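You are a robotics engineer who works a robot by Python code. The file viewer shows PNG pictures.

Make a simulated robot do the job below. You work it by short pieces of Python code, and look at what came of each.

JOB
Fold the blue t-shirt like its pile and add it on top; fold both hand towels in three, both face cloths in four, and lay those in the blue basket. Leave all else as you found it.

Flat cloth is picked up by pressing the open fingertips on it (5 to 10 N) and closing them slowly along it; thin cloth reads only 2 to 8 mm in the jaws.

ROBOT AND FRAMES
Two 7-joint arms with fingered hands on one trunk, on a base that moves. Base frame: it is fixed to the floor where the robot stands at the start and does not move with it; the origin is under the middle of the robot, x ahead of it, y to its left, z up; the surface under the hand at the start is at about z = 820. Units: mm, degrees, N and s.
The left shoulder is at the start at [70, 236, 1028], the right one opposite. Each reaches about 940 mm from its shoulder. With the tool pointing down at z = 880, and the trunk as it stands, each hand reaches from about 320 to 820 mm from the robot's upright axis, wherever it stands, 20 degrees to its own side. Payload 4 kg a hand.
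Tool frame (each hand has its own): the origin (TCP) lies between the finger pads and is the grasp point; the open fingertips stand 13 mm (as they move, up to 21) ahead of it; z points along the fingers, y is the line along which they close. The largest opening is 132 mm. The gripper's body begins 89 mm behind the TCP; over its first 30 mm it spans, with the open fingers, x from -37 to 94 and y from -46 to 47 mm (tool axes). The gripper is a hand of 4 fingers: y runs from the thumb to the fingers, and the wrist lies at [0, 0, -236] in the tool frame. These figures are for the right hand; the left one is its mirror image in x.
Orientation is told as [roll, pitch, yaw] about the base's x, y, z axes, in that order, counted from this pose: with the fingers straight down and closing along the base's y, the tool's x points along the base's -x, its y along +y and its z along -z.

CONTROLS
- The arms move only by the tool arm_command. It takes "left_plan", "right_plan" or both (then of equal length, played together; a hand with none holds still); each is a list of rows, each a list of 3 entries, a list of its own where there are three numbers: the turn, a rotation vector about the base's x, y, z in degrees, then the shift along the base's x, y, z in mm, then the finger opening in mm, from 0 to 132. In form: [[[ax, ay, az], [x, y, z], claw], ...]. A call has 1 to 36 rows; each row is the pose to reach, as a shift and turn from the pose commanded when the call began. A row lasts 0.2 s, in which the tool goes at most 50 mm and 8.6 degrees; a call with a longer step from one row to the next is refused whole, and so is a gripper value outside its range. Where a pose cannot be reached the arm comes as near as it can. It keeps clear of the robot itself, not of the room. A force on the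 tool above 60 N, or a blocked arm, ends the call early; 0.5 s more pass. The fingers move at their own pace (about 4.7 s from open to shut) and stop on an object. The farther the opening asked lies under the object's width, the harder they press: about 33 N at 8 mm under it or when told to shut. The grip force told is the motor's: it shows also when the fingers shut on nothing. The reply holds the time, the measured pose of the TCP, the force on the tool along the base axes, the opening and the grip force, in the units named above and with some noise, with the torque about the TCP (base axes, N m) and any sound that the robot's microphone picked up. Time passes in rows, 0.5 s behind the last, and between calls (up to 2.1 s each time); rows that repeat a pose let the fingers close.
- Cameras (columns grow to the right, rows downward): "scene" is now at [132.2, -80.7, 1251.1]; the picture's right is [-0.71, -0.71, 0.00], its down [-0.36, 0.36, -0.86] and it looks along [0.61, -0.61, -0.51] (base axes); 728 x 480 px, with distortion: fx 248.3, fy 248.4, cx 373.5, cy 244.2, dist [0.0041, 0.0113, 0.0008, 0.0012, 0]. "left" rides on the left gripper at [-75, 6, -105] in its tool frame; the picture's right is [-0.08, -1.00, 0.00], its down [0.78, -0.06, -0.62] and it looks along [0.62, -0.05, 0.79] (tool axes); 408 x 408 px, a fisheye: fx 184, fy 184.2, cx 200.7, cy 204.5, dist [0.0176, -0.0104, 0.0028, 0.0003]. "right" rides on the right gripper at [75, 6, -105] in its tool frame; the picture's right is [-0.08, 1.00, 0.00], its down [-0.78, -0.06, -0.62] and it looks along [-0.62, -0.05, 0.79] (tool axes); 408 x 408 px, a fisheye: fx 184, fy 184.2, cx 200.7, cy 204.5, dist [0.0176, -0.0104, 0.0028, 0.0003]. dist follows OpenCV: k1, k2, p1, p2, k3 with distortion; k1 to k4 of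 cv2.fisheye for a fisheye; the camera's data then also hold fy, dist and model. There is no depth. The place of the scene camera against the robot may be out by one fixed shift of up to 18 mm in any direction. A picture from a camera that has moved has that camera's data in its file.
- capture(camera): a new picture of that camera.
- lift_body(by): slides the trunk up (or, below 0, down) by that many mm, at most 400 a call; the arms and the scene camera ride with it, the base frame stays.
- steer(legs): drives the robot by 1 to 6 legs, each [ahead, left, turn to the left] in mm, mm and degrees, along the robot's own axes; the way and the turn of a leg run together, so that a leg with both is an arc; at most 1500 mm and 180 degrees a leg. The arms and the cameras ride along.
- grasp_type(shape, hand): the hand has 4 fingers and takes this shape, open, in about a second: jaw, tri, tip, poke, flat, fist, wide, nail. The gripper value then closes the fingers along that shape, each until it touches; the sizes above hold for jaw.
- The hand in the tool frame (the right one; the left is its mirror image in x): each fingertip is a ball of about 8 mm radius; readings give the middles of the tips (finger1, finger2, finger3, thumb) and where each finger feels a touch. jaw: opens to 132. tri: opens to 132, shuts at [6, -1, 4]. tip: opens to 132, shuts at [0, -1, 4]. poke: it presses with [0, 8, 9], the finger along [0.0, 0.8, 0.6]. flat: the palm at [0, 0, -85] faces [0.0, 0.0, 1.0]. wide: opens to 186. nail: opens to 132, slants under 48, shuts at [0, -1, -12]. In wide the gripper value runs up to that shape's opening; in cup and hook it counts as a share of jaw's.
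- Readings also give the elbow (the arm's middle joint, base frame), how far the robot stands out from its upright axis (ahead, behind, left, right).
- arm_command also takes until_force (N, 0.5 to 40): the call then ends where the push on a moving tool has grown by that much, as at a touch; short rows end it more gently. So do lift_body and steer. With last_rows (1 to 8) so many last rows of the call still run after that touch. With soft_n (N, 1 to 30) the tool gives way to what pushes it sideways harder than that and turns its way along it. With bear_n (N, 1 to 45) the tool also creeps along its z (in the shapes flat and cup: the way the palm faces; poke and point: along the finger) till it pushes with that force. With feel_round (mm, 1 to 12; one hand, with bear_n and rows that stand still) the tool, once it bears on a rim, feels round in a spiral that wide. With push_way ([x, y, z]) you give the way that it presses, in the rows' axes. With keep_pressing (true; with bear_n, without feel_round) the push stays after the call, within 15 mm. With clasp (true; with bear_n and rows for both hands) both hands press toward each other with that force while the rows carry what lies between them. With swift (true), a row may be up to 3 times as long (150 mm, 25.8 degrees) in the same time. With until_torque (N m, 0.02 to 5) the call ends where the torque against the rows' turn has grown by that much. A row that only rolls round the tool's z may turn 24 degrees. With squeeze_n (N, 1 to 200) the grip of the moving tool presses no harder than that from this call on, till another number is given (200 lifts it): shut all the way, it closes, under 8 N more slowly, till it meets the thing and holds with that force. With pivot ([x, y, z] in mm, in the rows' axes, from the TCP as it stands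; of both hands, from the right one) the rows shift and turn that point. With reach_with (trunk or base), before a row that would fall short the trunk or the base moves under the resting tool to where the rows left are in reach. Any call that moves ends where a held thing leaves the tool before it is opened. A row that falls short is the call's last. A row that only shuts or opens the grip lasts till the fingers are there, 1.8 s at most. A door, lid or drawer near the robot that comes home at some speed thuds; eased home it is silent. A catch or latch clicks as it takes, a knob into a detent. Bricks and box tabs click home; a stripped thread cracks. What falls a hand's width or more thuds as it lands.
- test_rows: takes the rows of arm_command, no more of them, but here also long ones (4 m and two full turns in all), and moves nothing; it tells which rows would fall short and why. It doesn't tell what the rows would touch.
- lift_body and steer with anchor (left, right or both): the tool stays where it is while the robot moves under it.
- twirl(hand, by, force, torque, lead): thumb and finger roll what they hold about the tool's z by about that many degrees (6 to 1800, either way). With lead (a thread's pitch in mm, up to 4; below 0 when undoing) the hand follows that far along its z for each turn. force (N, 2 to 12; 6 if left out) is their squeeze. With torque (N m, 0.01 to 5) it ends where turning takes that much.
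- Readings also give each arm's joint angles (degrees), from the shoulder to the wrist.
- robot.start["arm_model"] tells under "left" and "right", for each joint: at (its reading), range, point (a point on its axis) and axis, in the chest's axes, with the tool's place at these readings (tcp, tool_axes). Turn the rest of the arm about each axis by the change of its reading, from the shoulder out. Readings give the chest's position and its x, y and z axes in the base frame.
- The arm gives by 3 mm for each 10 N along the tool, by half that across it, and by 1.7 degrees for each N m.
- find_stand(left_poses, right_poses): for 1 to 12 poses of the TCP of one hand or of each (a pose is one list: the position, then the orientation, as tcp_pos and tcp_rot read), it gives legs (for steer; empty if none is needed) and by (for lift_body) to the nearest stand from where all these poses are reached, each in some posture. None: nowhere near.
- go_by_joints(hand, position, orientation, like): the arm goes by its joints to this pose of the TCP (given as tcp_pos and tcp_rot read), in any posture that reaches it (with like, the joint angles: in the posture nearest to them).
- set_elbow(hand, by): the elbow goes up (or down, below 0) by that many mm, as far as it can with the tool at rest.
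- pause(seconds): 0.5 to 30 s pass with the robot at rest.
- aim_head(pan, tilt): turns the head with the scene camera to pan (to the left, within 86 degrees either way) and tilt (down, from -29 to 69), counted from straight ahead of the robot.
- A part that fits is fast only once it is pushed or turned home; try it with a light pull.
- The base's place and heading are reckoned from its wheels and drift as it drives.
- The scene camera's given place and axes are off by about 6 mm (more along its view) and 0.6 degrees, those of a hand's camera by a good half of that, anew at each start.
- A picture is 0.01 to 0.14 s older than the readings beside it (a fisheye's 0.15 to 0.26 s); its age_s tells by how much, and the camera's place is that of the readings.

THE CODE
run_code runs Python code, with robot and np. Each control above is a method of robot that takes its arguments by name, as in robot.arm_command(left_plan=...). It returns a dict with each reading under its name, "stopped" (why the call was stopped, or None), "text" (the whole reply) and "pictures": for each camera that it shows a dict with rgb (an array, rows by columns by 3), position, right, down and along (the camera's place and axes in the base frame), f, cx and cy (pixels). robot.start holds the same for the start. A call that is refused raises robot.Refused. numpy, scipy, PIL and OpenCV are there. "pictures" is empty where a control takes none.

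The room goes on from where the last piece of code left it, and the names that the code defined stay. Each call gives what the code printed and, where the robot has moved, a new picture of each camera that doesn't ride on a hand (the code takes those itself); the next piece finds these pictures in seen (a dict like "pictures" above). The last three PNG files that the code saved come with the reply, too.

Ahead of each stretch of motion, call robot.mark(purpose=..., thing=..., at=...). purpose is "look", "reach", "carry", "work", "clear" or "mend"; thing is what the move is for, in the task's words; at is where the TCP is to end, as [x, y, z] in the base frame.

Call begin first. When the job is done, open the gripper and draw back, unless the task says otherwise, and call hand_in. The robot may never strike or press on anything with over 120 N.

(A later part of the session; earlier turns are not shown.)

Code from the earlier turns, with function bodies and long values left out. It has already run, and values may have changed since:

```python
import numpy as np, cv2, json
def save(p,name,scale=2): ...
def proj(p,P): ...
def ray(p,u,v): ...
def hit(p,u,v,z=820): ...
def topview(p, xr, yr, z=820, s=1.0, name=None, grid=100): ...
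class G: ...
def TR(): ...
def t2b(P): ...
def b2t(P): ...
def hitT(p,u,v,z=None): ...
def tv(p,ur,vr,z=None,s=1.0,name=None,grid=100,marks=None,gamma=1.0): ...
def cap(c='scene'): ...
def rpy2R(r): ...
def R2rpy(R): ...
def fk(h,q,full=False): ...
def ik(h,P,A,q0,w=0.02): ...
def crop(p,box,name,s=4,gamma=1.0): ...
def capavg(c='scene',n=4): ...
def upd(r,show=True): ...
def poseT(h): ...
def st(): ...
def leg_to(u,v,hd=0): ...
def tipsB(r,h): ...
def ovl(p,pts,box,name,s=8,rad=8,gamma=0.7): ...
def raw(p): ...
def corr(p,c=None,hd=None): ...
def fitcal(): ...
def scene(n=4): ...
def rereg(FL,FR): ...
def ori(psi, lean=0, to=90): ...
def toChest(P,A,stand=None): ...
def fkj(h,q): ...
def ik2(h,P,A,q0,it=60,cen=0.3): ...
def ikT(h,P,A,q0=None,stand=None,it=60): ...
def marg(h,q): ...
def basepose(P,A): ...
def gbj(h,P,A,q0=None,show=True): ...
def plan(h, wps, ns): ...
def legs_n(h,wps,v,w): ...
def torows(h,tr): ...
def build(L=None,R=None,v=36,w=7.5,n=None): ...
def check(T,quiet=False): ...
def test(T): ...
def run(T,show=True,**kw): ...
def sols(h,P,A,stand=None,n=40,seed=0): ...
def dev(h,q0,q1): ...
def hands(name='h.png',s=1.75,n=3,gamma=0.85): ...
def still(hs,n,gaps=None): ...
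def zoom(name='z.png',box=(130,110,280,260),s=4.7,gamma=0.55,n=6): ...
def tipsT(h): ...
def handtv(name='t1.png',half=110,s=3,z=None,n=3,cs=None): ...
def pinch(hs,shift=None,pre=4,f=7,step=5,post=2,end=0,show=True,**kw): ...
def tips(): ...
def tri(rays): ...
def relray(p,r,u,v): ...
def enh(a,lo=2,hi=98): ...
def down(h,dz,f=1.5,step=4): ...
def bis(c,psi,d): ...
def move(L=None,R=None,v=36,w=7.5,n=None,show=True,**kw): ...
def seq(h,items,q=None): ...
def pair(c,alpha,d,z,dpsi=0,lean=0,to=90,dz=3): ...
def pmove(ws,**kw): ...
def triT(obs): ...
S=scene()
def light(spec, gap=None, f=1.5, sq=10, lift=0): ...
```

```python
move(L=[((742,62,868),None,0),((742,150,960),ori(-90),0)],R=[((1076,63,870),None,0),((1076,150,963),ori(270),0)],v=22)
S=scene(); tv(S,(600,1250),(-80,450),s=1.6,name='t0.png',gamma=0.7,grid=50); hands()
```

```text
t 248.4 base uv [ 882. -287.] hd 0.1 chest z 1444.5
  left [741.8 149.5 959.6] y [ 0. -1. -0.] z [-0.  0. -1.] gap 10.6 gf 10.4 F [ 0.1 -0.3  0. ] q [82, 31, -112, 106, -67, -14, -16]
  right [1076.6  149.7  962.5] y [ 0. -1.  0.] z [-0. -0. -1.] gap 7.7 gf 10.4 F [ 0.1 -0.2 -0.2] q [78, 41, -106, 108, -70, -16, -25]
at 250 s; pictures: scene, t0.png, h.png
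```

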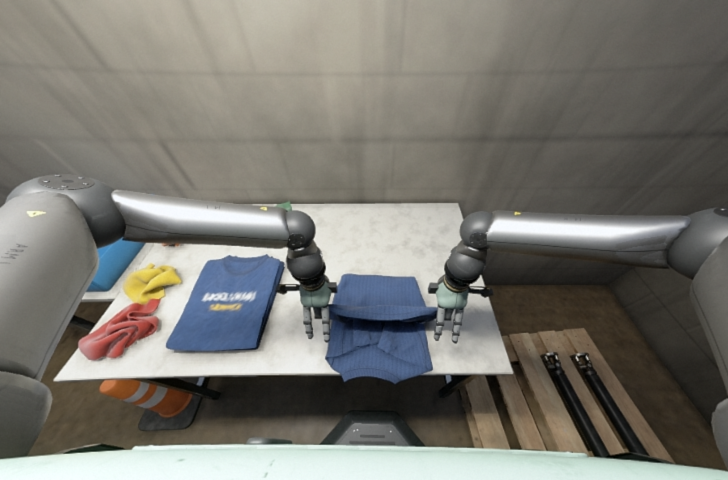

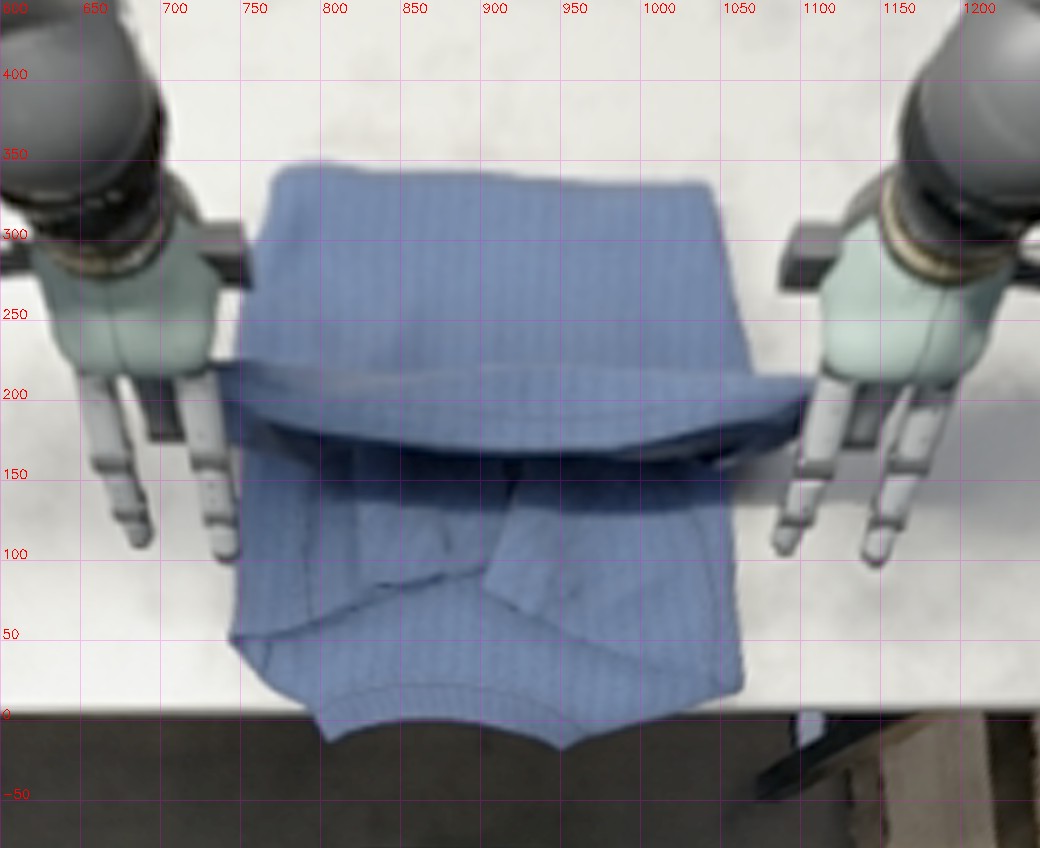

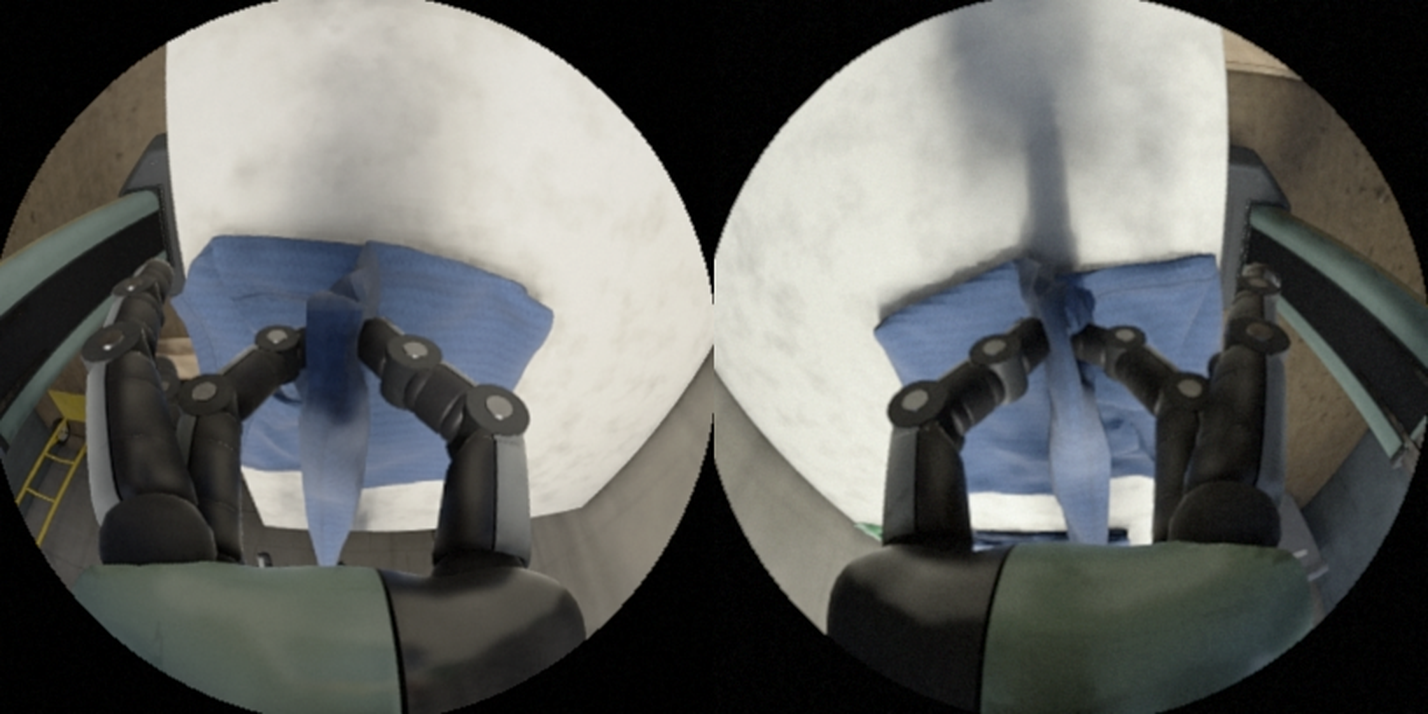

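```python
move(L=[((746,260,1005),None,0)],R=[((1080,260,1008),None,0)],v=28,show=False)
upd(robot.steer(legs=[leg_to(900,-42)]),False)
upd(robot.lift_body(by=-75))
move(L=[((762,600,885),ori(-90,4,90),0),((764,645,856),ori(-90,5,90),0)],R=[((1096,595,888),ori(270,4,90),0),((1098,635,859),ori(270,5,90),0)],v=20)
S=scene(); tv(S,(600,1250),(50,750),s=1.4,name='t0.png',gamma=0.7,grid=50)
```

```text
t 255.4 base uv [900. -48.] hd 0.0 chest z 1369.1
  left [765.4 502.4 930.9] y [ 0. -1. -0.] z [ 0.  0. -1.] gap 10.6 gf 10.4 F [ 0.2 -0.3  0. ] q [87, 25, -108, 86, -70, -2, -28]
  right [1099.2  501.4  934.1] y [-0. -1.  0.] z [-0. -0. -1.] gap 7.7 gf 10.2 F [-0.2 -0.3 -0.3] q [84, 34, -102, 88, -74, -5, -36]
t 258.4 base uv [900. -48.] hd 0.0 chest z 1369.0
  left [764.3 647.3 854.5] y [ 0.   -1.   -0.09] z [ 0.    0.09 -1.  ] gap 10.6 gf 9.8 F [ 0.3 -0.5  0.1] q [77, 0, -119, 26, -59, 16, -54]
  right [1097.5  635.1  858.5] y [-0.   -1.   -0.09] z [-0.    0.09 -1.  ] gap 7.7 gf 9.8 F [-0.3 -0.3 -0.1] q [77, 14, -108, 41, -62, 4, -58]
at 259 s; pictures: scene, t0.png
```

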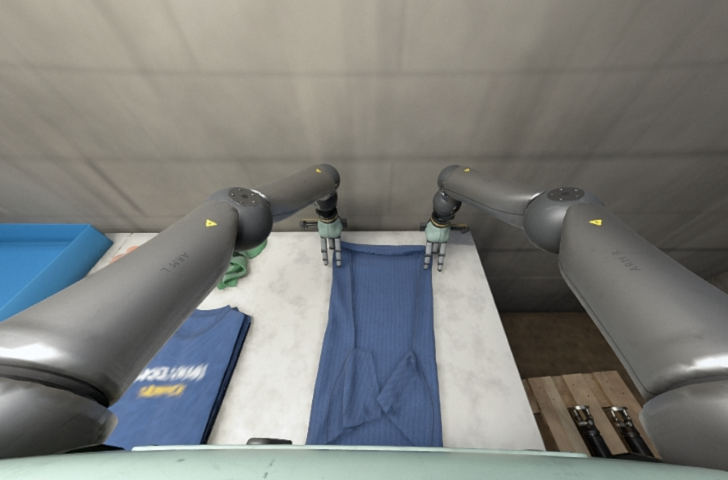

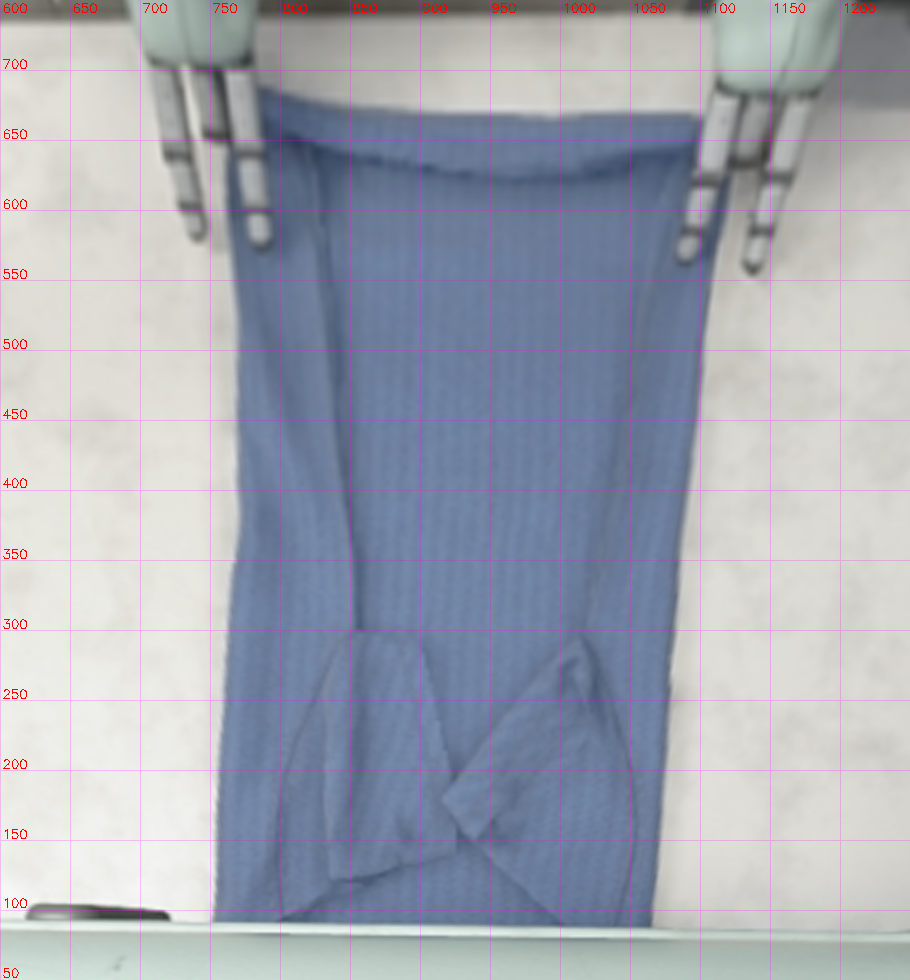

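```python
robot.mark(purpose='clear',thing='blue t-shirt',at=t2b([720,560,940]).tolist())
move(L=[((764,655,854),ori(-90,7,90),25),((764,668,862),ori(-90,12,90),40),((755,650,915),ori(-70,10,90),42),((700,540,950),ori(-20),42)],R=[((1098,648,858),ori(270,7,90),25),((1098,666,864),ori(270,12,90),40),((1108,650,918),ori(250,10,90),42),((1170,540,950),ori(200),42)],n=[5,4,3,5])
S=scene(); tv(S,(600,1250),(50,750),s=1.4,name='t0.png',gamma=0.7,grid=50); hands()
```

```text
t 263.4 base uv [900. -48.] hd 0.0 chest z 1369.0
  left [699.3 536.5 951.2] y [ 0.94 -0.35 -0.  ] z [-0. -0. -1.] gap 41.4 gf 0.0 F [-0.1 -0.6  0.1] q [86, 31, -103, 80, -75, -1, 30]
  right [1170.6  539.4  950.4] y [-0.94 -0.35  0.  ] z [-0.  0. -1.] gap 40.7 gf 0.1 F [0.  0.  0.1] q [85, 38, -101, 79, -75, -1, 21]
at 263 s; pictures: scene, t0.png, h.png
```

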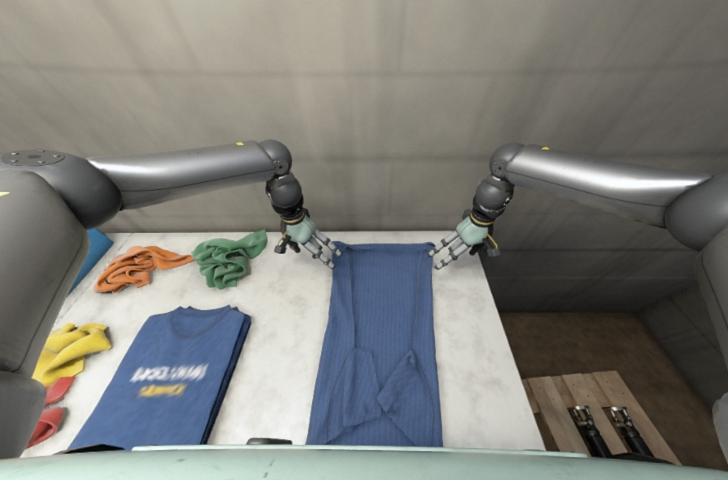

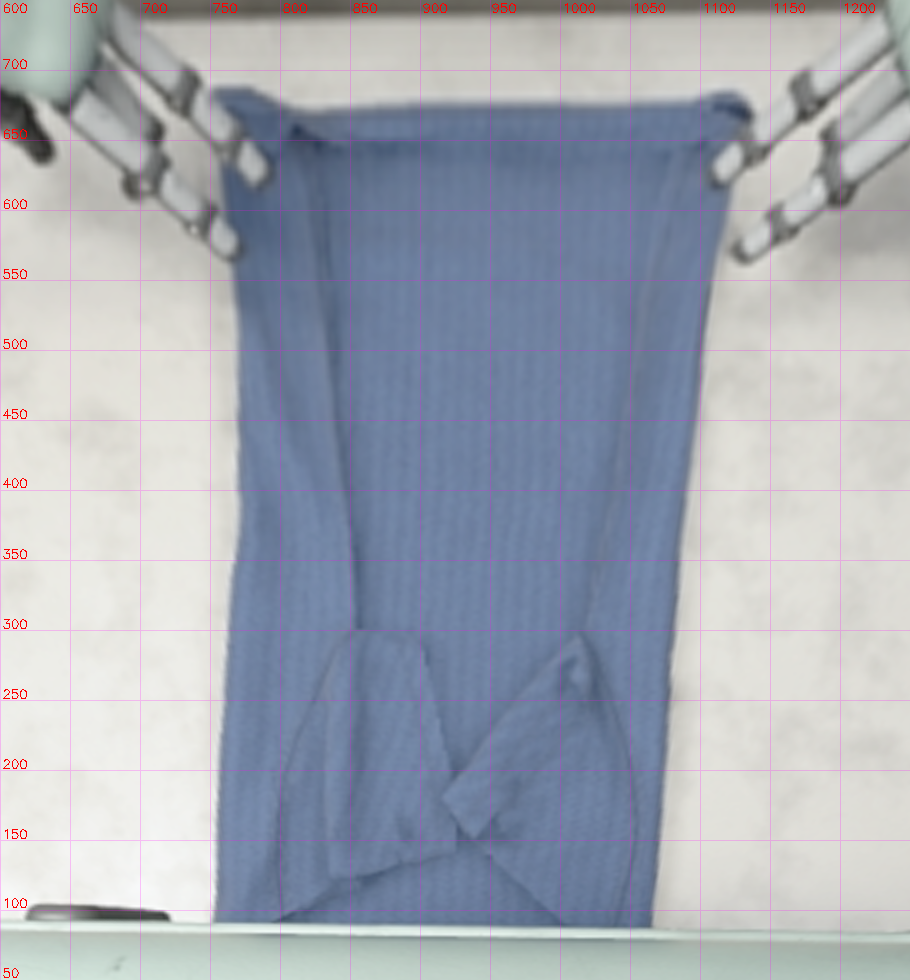

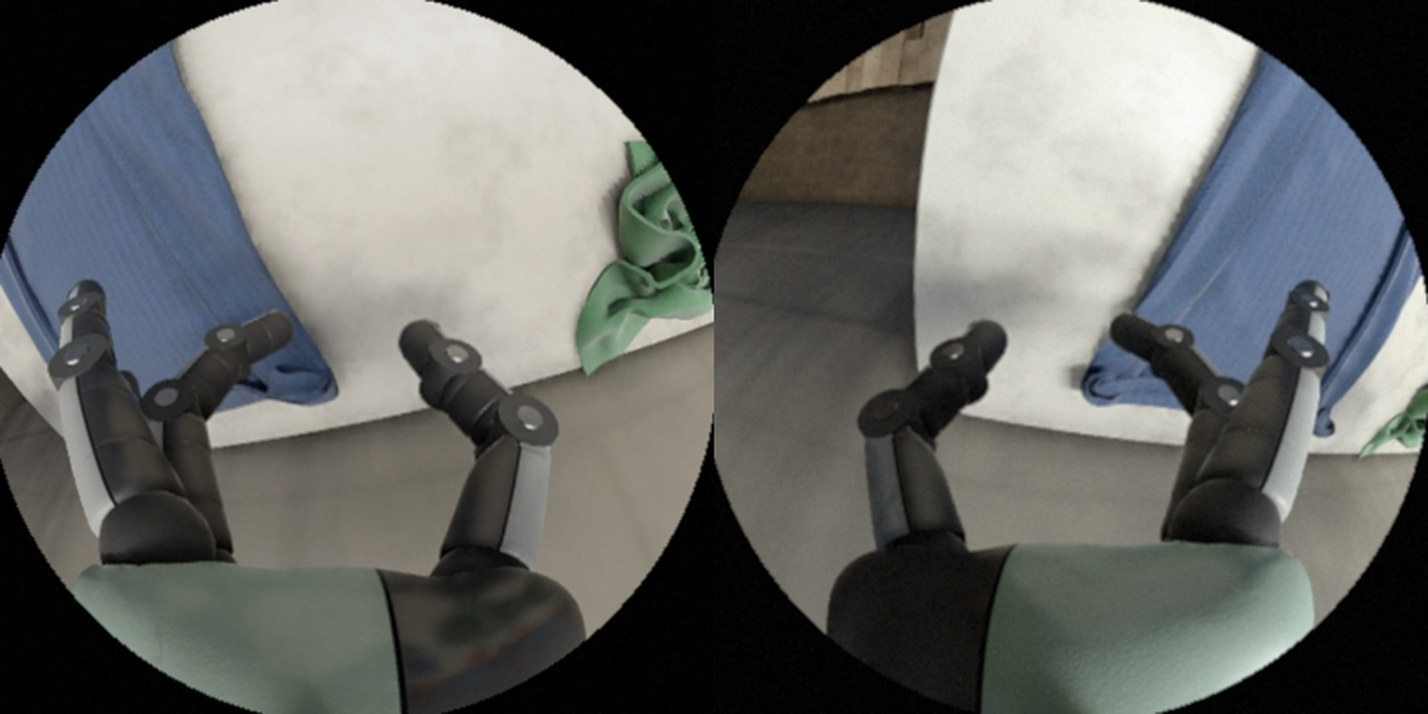

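```python
robot.mark(purpose='work',thing='blue t-shirt, smooth out the hem',at=t2b([812,700,845]).tolist())
move(L=[((800,595,880),ori(0,18,90),60),((812,622,844),ori(0,22,90),60),((812,660,844),None,60),((812,704,844),ori(0,26,90),60),((800,690,905),None,60)],
     R=[((1090,595,884),ori(180,18,90),60),((1076,622,848),ori(180,22,90),60),((1076,660,848),None,60),((1076,704,848),ori(180,26,90),60),((1090,690,908),None,60)],n=[5,3,4,4,3])
S=scene(); tv(S,(600,1250),(350,750),s=1.6,name='t0.png',gamma=0.7,grid=50); handtv(z=828,half=130,s=2.6,cs=[(820,640),(1080,640)])
```

```text
t 267.8 base uv [900. -48.] hd 0.0 chest z 1369.5
  left [800.3 690.1 904.8] y [1. 0. 0.] z [-0.    0.44 -0.9 ] gap 59.2 gf 0.0 F [ 0.4 -0.1  0.2] q [78, 13, -104, 57, -51, -19, 42]
  right [1090.1  690.7  906.8] y [-1.  0. -0.] z [ 0.01  0.43 -0.9 ] gap 58.7 gf 0.0 F [-0.2 -0.1 -0.1] q [77, 25, -100, 63, -50, -19, 34]
at 268 s; pictures: scene, t0.png, t1.png
```

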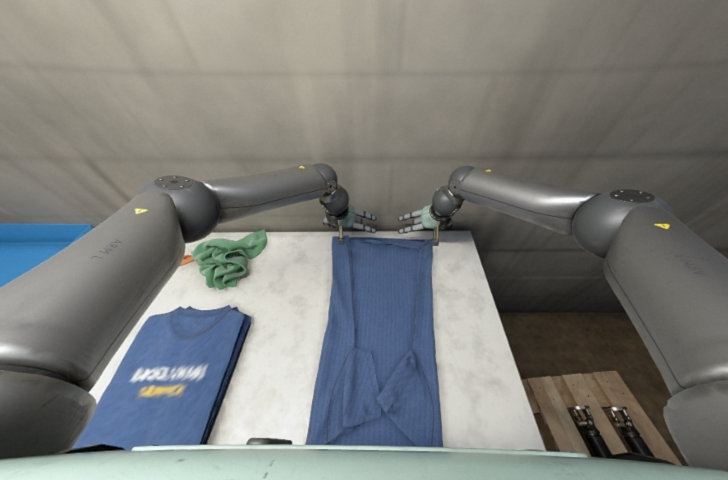

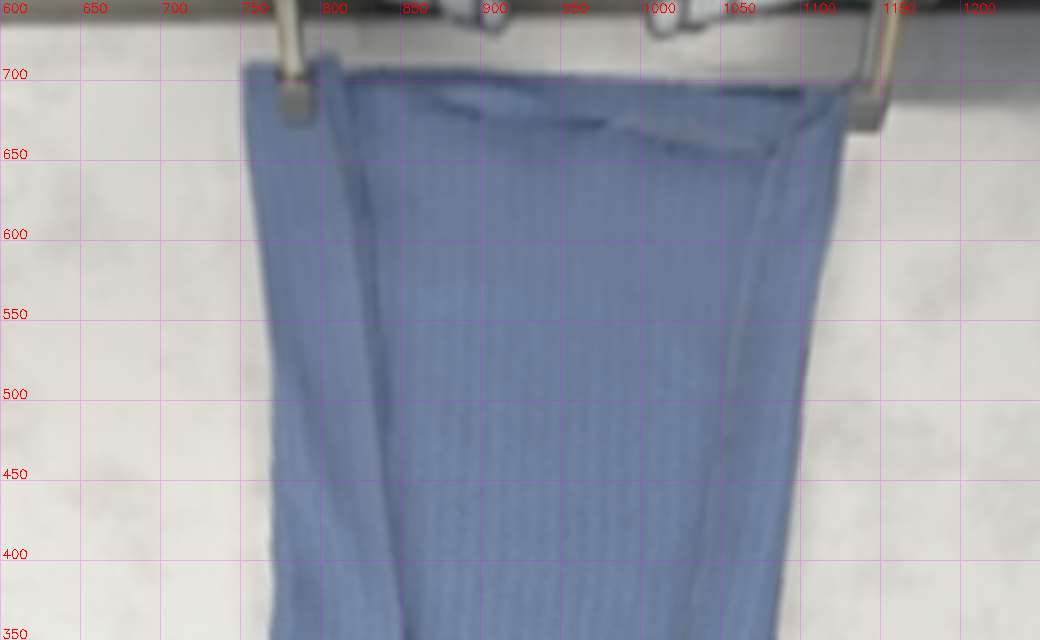

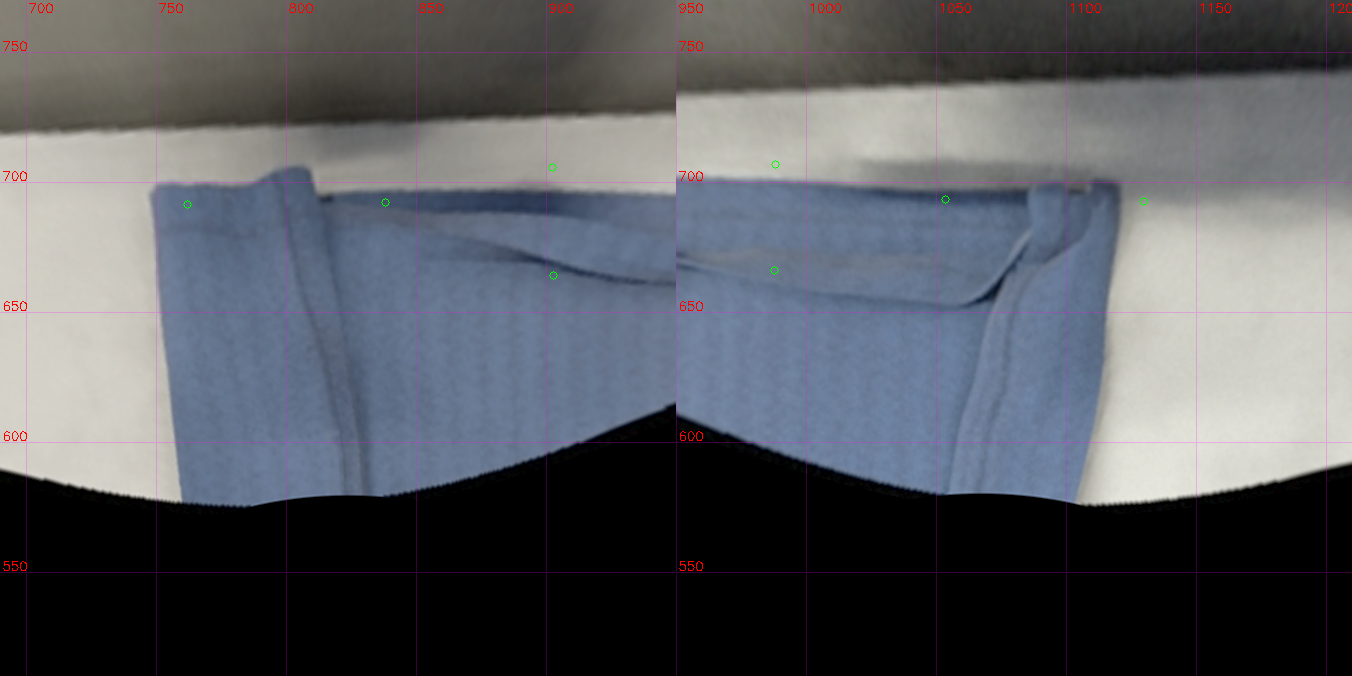

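```python
robot.mark(purpose='reach',thing='blue t-shirt, flap corners at the hem',at=t2b([805,688,840]).tolist())
move(L=[((802,680,866),ori(0,16,90),34)],R=[((1088,672,870),ori(180,16,90),34)],n=[6])
zoom(box=(110,90,300,280),s=3.7,gamma=0.6); handtv(z=830,half=80,s=4.2,cs=[(810,670),(1080,670)])
```

```text
t 269.6 base uv [900. -48.] hd 0.0 chest z 1369.5
  left [802.2 681.  865.6] y [ 1. -0.  0.] z [ 0.    0.28 -0.96] gap 38.1 gf 1.7 F [ 0.3 -0.7  0.2] q [75, 3, -105, 35, -55, -6, 34]
  right [1088.2  671.8  870.5] y [-1.    0.    0.01] z [-0.01  0.28 -0.96] gap 35.6 gf 0.0 F [-0.   0.1 -0.2] q [75, 18, -100, 50, -55, -10, 31]
at 270 s; pictures: scene, z.png, t1.png
```

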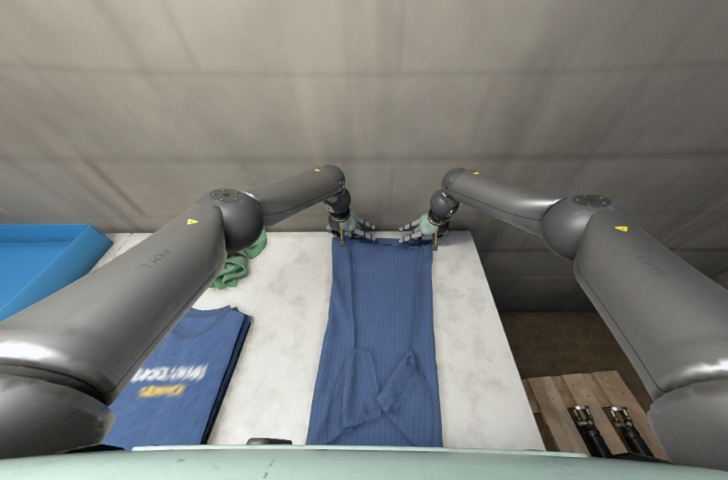

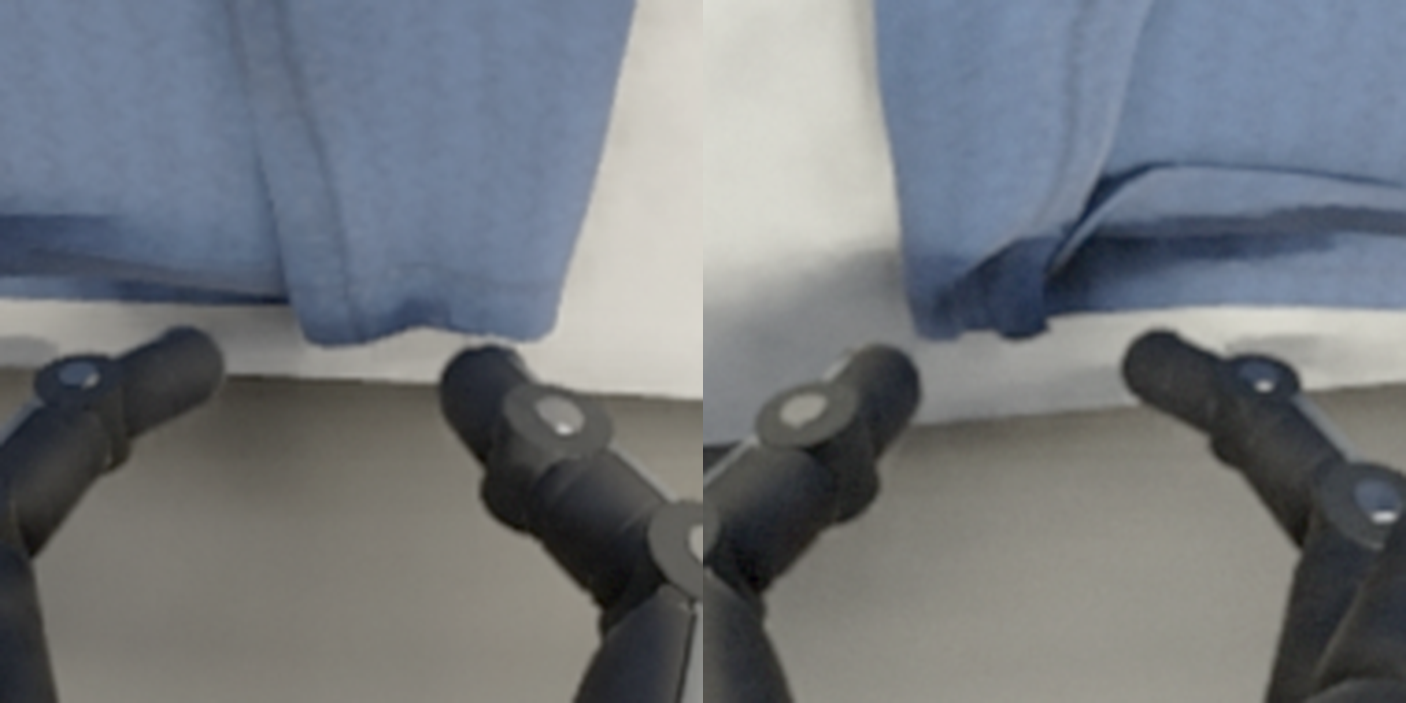

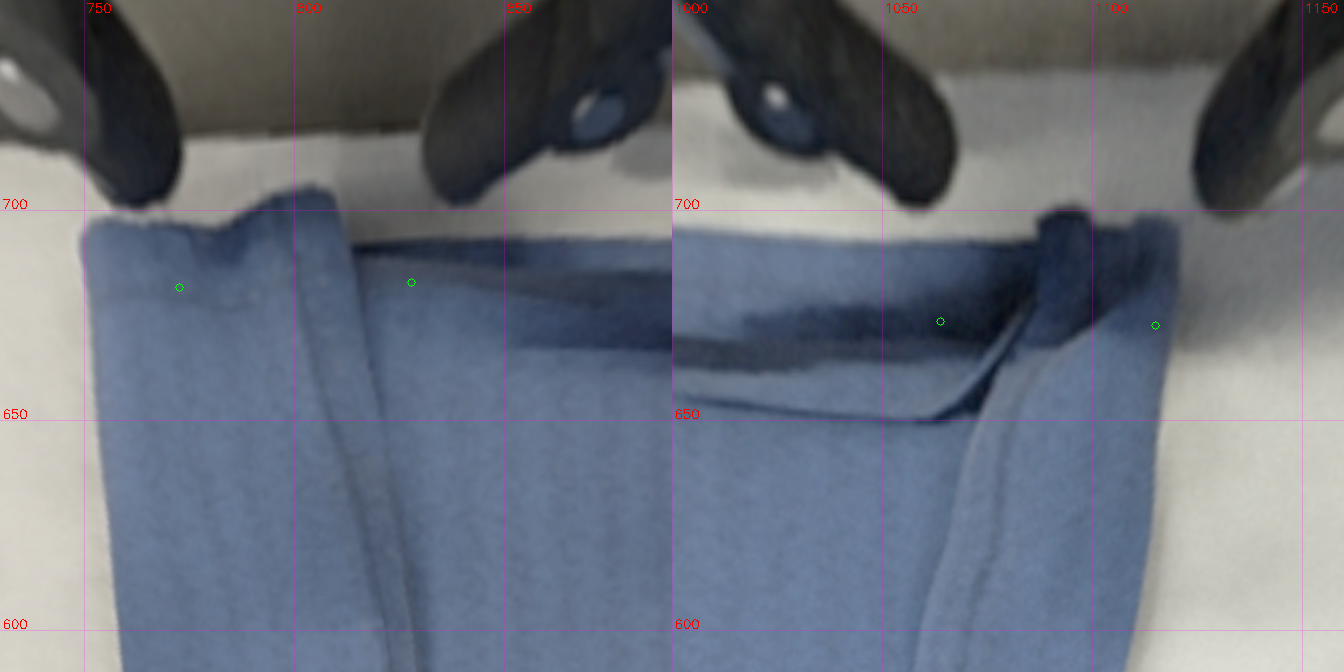

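```python
move(L=[((803,694,837),None,34),((805,694,837),None,4),(None,None,0)],R=[((1089,686,846),None,34),((1087,686,846),None,4),(None,None,0)],n=[4,7,3],squeeze_n=10)
tips()
move(L=[((818,692,856),None,0)],R=[((1068,688,866),None,0)],n=[4])
zoom(box=(90,90,320,280),s=3.1,gamma=0.6)
```

```text
t 275.2 base uv [900. -48.] hd 0.0 chest z 1368.9
  left [805.5 695.9 836.1] y [ 1. -0. -0.] z [-0.    0.28 -0.96] gap 5.1 gf 10.1 F [-0.2 -0.7  1. ] q [72, -10, -140, 16, -42, 24, 52]
  right [1086.   686.6  845.8] y [-1.    0.    0.01] z [-0.01  0.28 -0.96] gap 4.6 gf 10.0 F [0.2 0.2 0. ] q [72, 12, -102, 36, -52, -6, 26]
left [[-23.2, 84.9, 0.8], [-0.1, 7.0, 4.1], [23.0, 78.5, 3.8], [0.2, -10.2, 3.5]] Tq [ 0.05 -0.04 -0.01] []
right [[23.4, 78.2, 3.5], [-0.3, 3.4, 2.1], [-22.8, 77.8, 4.4], [0.1, -8.9, 2.0]] Tq [-0.03  0.01  0.01] []
STOPPED: stopped in row 4 (right hand): the held thing left the tool; the commanded pose is now the measured one
t 276.3 base uv [900. -48.] hd 0.0 chest z 1368.6
  left [816.1 692.2 854.4] y [ 1. -0. -0.] z [-0.    0.28 -0.96] gap 5.1 gf 9.8 F [ 0.1 -0.1  0. ] q [76, -7, -126, 23, -49, 13, 45]
  right [1070.8  687.6  863.7] y [-1.    0.    0.01] z [-0.    0.28 -0.96] gap 0.0 gf 3.6 F [ 0.2 -0.2 -0.2] q [74, 12, -101, 39, -54, -7, 28]
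   > stopped in row 4 (right hand): the held thing left the tool; the commanded pose is now the measured one
at 276 s; pictures: scene, z.png
```

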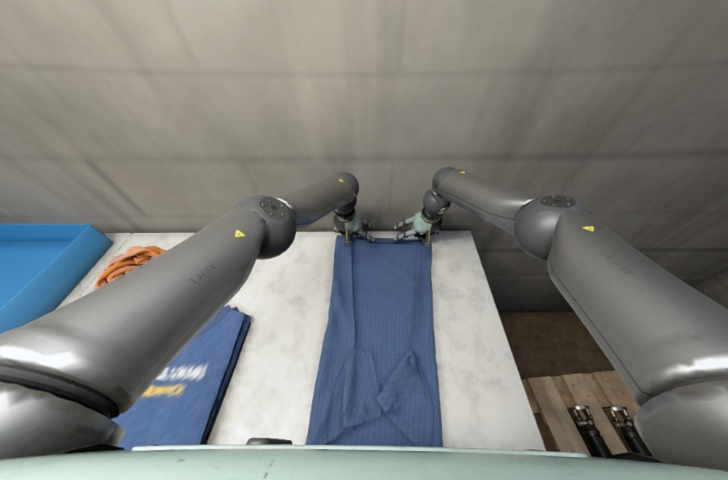

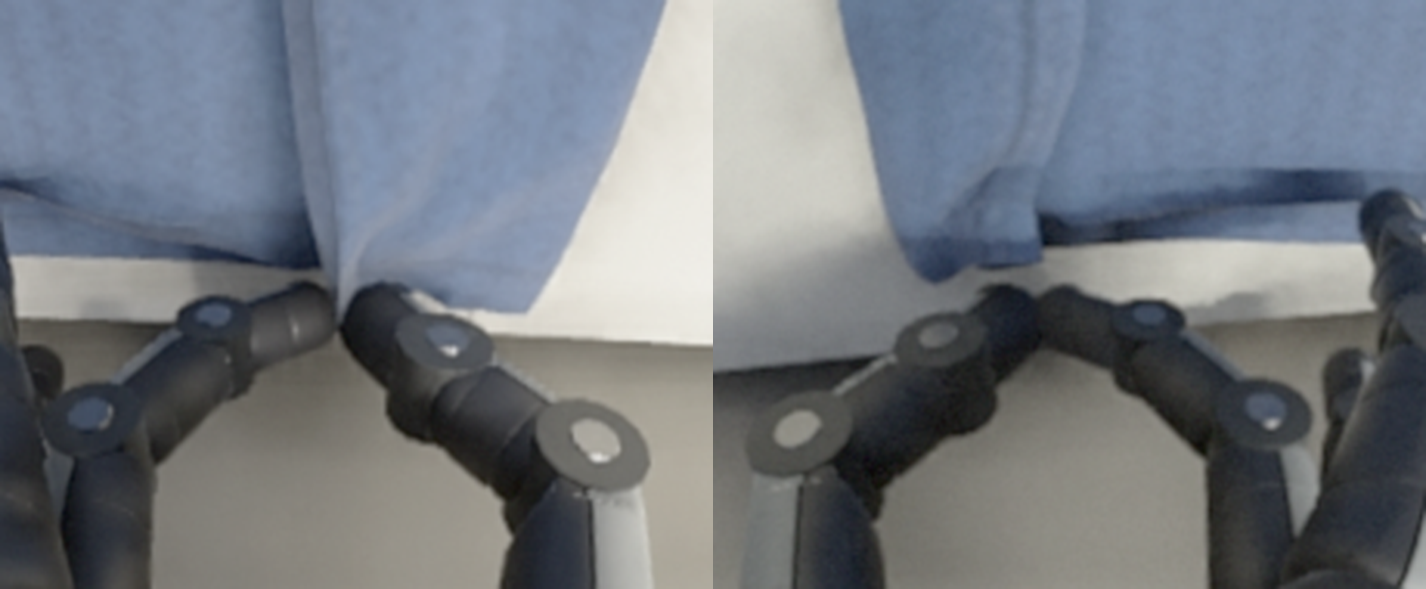

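```python
robot.mark(purpose='work',thing='blue t-shirt, draw the left flap in',at=t2b([884,690,846]).tolist())
move(L=[((850,690,858),ori(0,18,90),0),((884,690,846),None,0)],R=[((1120,670,885),None,20),((1150,660,895),None,36)],n=[4,4])
S=scene(); tv(S,(600,1250),(350,750),s=1.6,name='t0.png',gamma=0.7,grid=50); handtv(z=830,half=110,s=3,cs=[(850,640),(1090,640)])
```

```text
Traceback (most recent call last):
  File "code79", line 3, in <module>
    move(L=[((850,690,858),ori(0,18,90),0),((884,690,846),None,0)],R=[((1120,670,885),None,20),((1150,660,895),None,36)],n=[4,4])
    ~~~~^^^^^^^^^^^^^^^^^^^^^^^^^^^^^^^^^^^^^^^^^^^^^^^^^^^^^^^^^^^^^^^^^^^^^^^^^^^^^^^^^^^^^^^^^^^^^^^^^^^^^^^^^^^^^^^^^^^^^^^^^
  File "code42", line 5, in move
    if 'short' in r['text']: raise RuntimeError('not moved: '+r['text'][:600])
                             ^^^^^^^^^^^^^^^^^^^^^^^^^^^^^^^^^^^^^^^^^^^^^^^^^
RuntimeError: not moved: left hand would fall short: row 8 (row 8: joint 3 at its end (1 is at the shoulder); short by 10.0 mm and 0.0 degrees; another posture of the arm reaches the last pose; with reach_with the robot looks for a place from which the rows are in reach)
left fingertips at the last pose, as now bent (base frame): [[826.0, -1253.0, 839.0], [875.0, -1188.0, 843.0], [870.0, -1263.0, 850.0], [881.0, -1172.0, 844.0]]
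right fingertips at the last pose, as now bent (base frame): [[767.0, -1317.0, 900.0], [758.0, -1415.0, 890.0], [808.0, -1334.0, 913.0], [752.0, -1429.0, 892.0]]
at 276 s; pictures: scene
```

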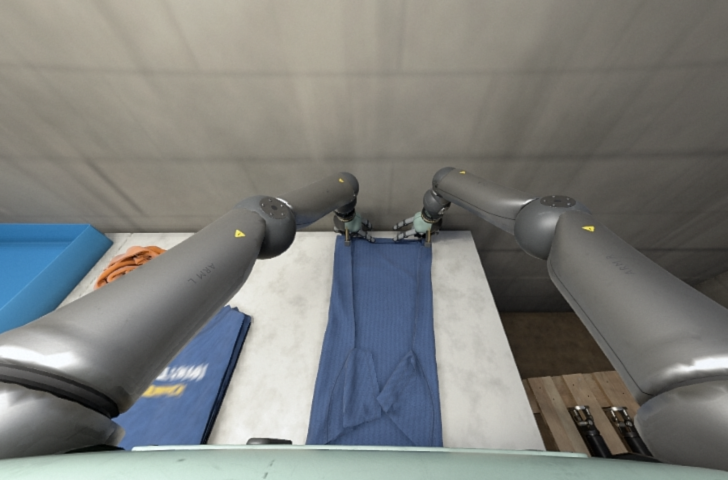

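```python
move(L=[((850,690,858),ori(0,22,72),0),((884,690,848),ori(0,27,60),0)],R=[((1120,670,885),None,20),((1150,660,895),None,36)],n=[4,4])
S=scene(); tv(S,(600,1250),(350,750),s=1.6,name='t0.png',gamma=0.7,grid=50); handtv(z=830,half=110,s=3,cs=[(850,640),(1090,640)])
```

```text
t 278.8 base uv [900. -48.] hd 0.0 chest z 1368.6
  left [883.8 687.7 849.6] y [ 0.97 -0.05  0.23] z [ 0.23  0.39 -0.89] gap 5.1 gf 9.9 F [-0.2 -0.4  0.2] q [75, 4, -114, 44, -35, -1, 46]
  right [1150.3  659.6  895.5] y [-1.    0.    0.01] z [-0.    0.28 -0.96] gap 35.9 gf 0.1 F [-0.1 -0.1  0. ] q [77, 29, -98, 60, -57, -11, 29]
at 279 s; pictures: scene, t0.png, t1.png
```

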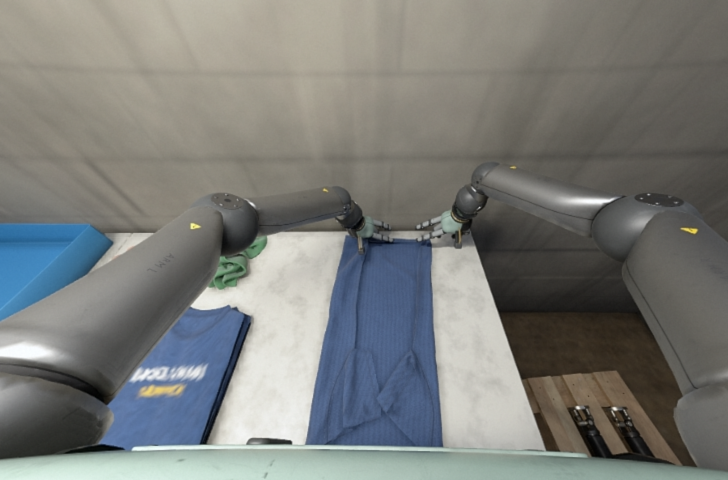

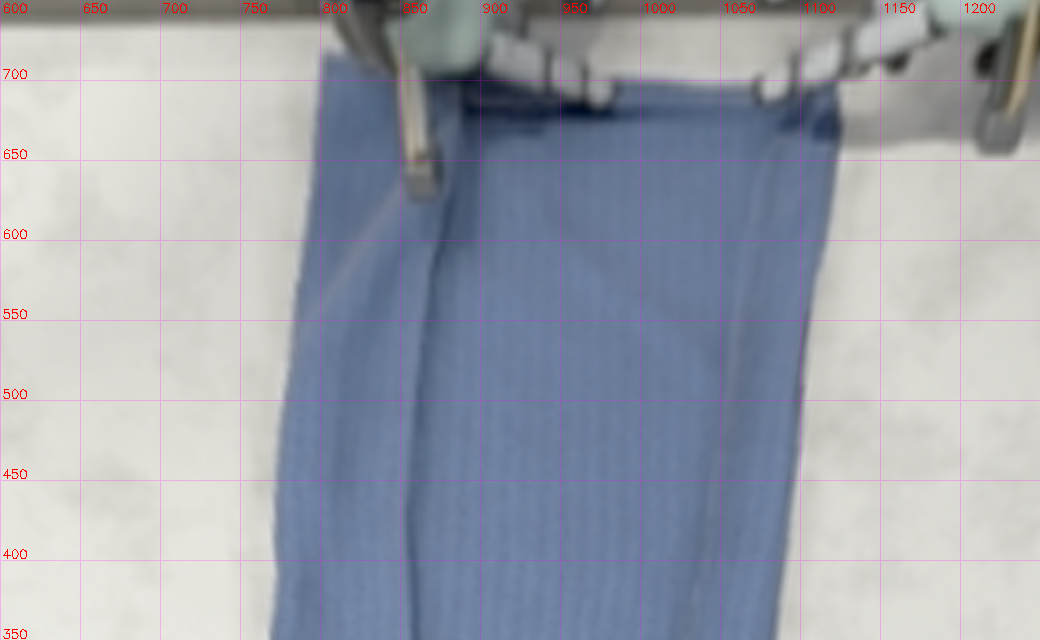

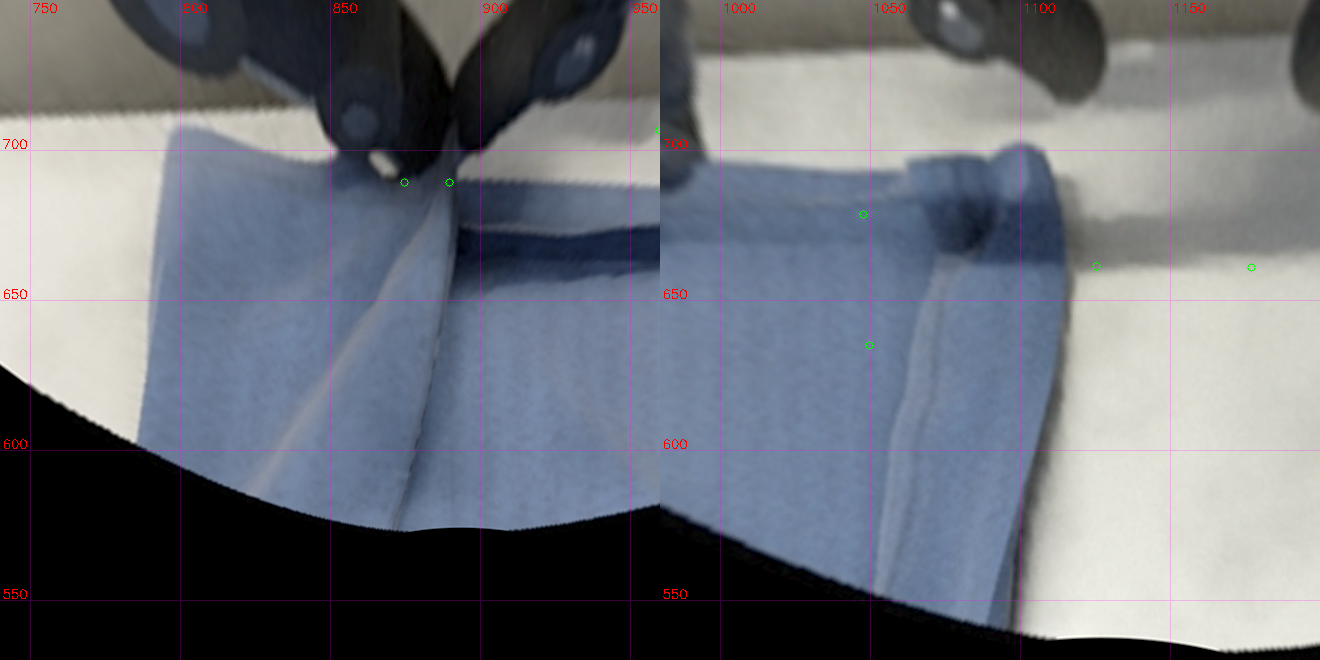

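```python
move(L=[((886,688,846),None,28),((850,640,900),ori(0,15,70),40),((760,480,950),ori(0),40)],R=[((1120,675,880),None,36),((1078,688,858),ori(180,19,90),36),((1076,690,845),None,36)],n=[6,3,5],show=False)
down('right',12,1.5); P=poseT('right')[0]; print(P)
move(R=[(P+[-4,0,1],None,4),(None,None,0)],n=[7,3],squeeze_n=10); tips()
move(R=[((1055,690,858),None,0)],n=[4])
zoom(box=(90,90,320,280),s=3.1,gamma=0.6)
```

```text
[1075.14889912  690.75103124  837.8       ]
STOPPED: stopped in row 10 (right hand): the held thing left the tool; the commanded pose is now the measured one
t 287.2 base uv [900. -48.] hd 0.0 chest z 1368.6
  left [759.3 480.6 949.2] y [ 1.  0. -0.] z [-0.  0. -1.] gap 38.3 gf 0.0 F [ 0.1 -0.4  0.4] q [91, 28, -110, 94, -70, -1, 66]
  right [1071.9  690.   838.7] y [-1.  0.  0.] z [-0.    0.33 -0.95] gap 1.3 gf 0.2 F [ 0.1 -0.4  0. ] q [72, 12, -102, 39, -49, -9, 28]
   > stopped in row 10 (right hand): the held thing left the tool; the commanded pose is now the measured one
left [[-23.6, 101.2, -10.8], [-0.9, 27.5, 6.2], [23.0, 102.4, -11.9], [0.6, -30.0, 4.6]] Tq [0.06 0.   0.01] []
right [[22.7, 97.1, -7.8], [0.0, 7.3, 4.0], [-22.8, 97.1, -7.1], [-0.2, -9.0, 2.8]] Tq [0.07 0.04 0.02] []
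t 288.6 base uv [900. -48.] hd 0.0 chest z 1368.7
  left [759.2 480.5 949.3] y [ 1.  0. -0.] z [-0.  0. -1.] gap 38.3 gf 0.0 F [-0.  -0.2  0.3] q [91, 28, -110, 94, -70, -1, 66]
  right [1055.   689.8  858.4] y [-1.  0.  0.] z [ 0.    0.33 -0.94] gap 0.0 gf 2.9 F [0.2 0.1 0. ] q [73, 12, -101, 42, -52, -11, 30]
at 289 s; pictures: scene, z.png
```

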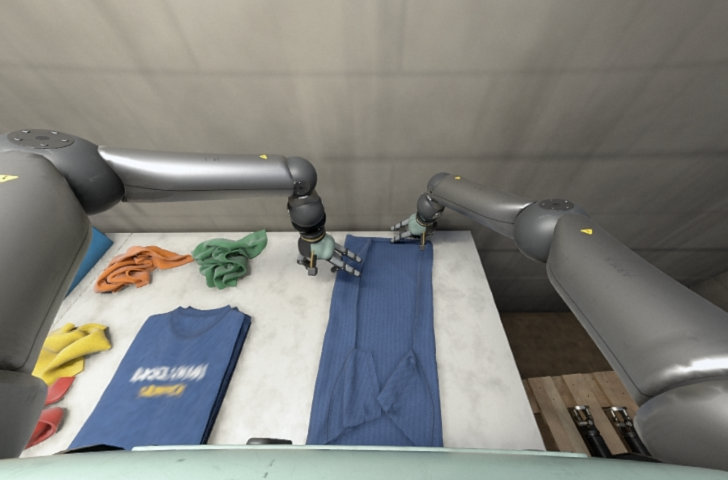

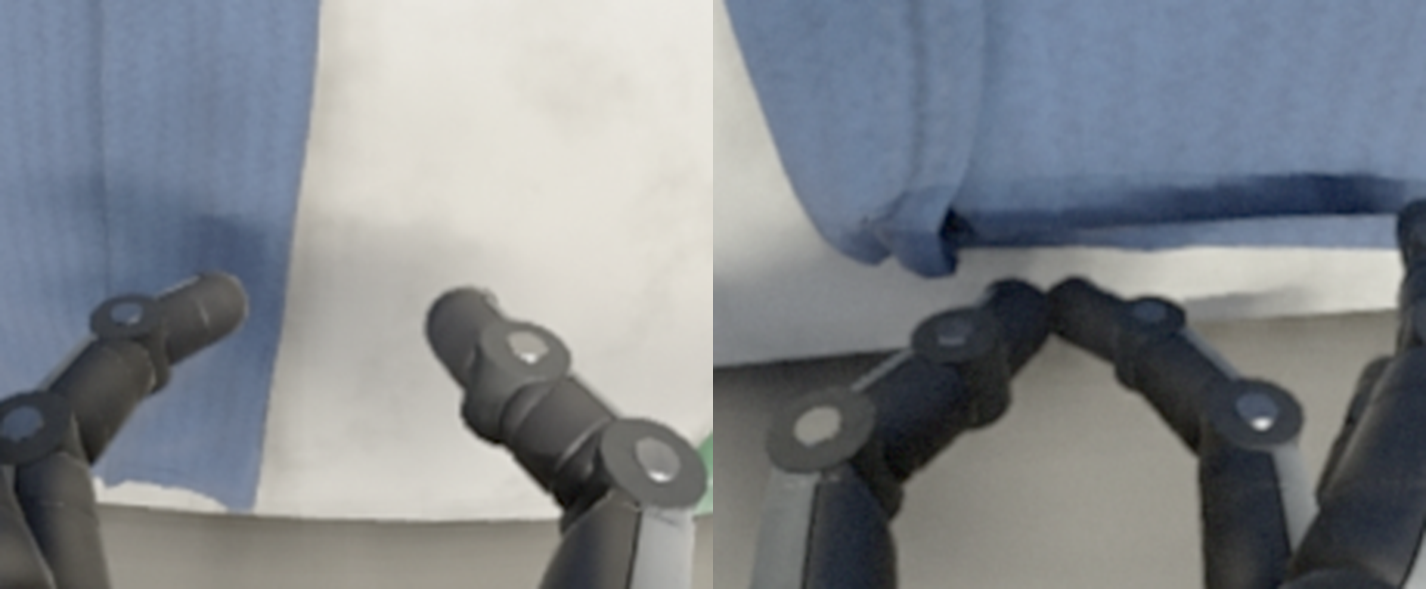

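```python
robot.mark(purpose='mend',thing='blue t-shirt, grip the right flap',at=t2b([1078,668,840]).tolist())
move(R=[((1078,668,858),None,38),((1078,668,846),None,38)],n=[7,2],show=False)
handtv(z=832,half=80,s=3,cs=[(810,670),(1080,670)])
down('right',12,1.5); P=poseT('right')[0]; print(P)
move(R=[(P+[-3,0,1],None,4),(None,None,0)],n=[7,3],squeeze_n=10); tips()
if not G.r['stopped']: move(R=[((1058,670,858),None,0)],n=[4])
zoom(box=(90,90,320,280),s=3.1,gamma=0.6)
```

```text
[1077.82436687  667.54732739  839.8       ]
t 295.5 base uv [900. -48.] hd 0.0 chest z 1368.7
  left [759.4 480.4 949.3] y [ 1.  0. -0.] z [-0.  0. -1.] gap 38.3 gf 0.0 F [-0.  -0.5  0.2] q [91, 28, -110, 94, -70, -1, 66]
  right [1074.6  667.5  840.9] y [-1.    0.    0.01] z [-0.01  0.33 -0.95] gap 4.4 gf 10.2 F [-0.   0.3  1.7] q [71, 18, -100, 50, -50, -14, 31]
left [[-23.6, 101.2, -10.8], [-0.9, 27.5, 6.2], [23.0, 102.4, -11.9], [0.6, -30.0, 4.6]] Tq [ 0.1 -0.   0. ] []
right [[22.5, 80.2, 3.8], [-0.5, 4.7, 1.6], [-22.9, 77.4, 4.4], [0.5, -9.3, 1.7]] Tq [-0.02  0.17 -0.01] []
STOPPED: stopped in row 4 (right hand): the held thing left the tool; the commanded pose is now the measured one
t 296.4 base uv [900. -48.] hd 0.0 chest z 1368.7
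  left [759.3 480.5 949.3] y [ 1.  0. -0.] z [-0.  0. -1.] gap 38.3 gf 0.1 F [-0.  -0.4  0.2] q [91, 28, -110, 94, -70, -1, 66]
  right [1062.1  669.7  853.8] y [-1.  0.  0.] z [-0.    0.33 -0.94] gap 0.2 gf 0.8 F [ 0.1 -0.2  0. ] q [72, 17, -99, 51, -52, -15, 32]
   > stopped in row 4 (right hand): the held thing left the tool; the commanded pose is now the measured one
at 296 s; pictures: scene, t1.png, z.png
```

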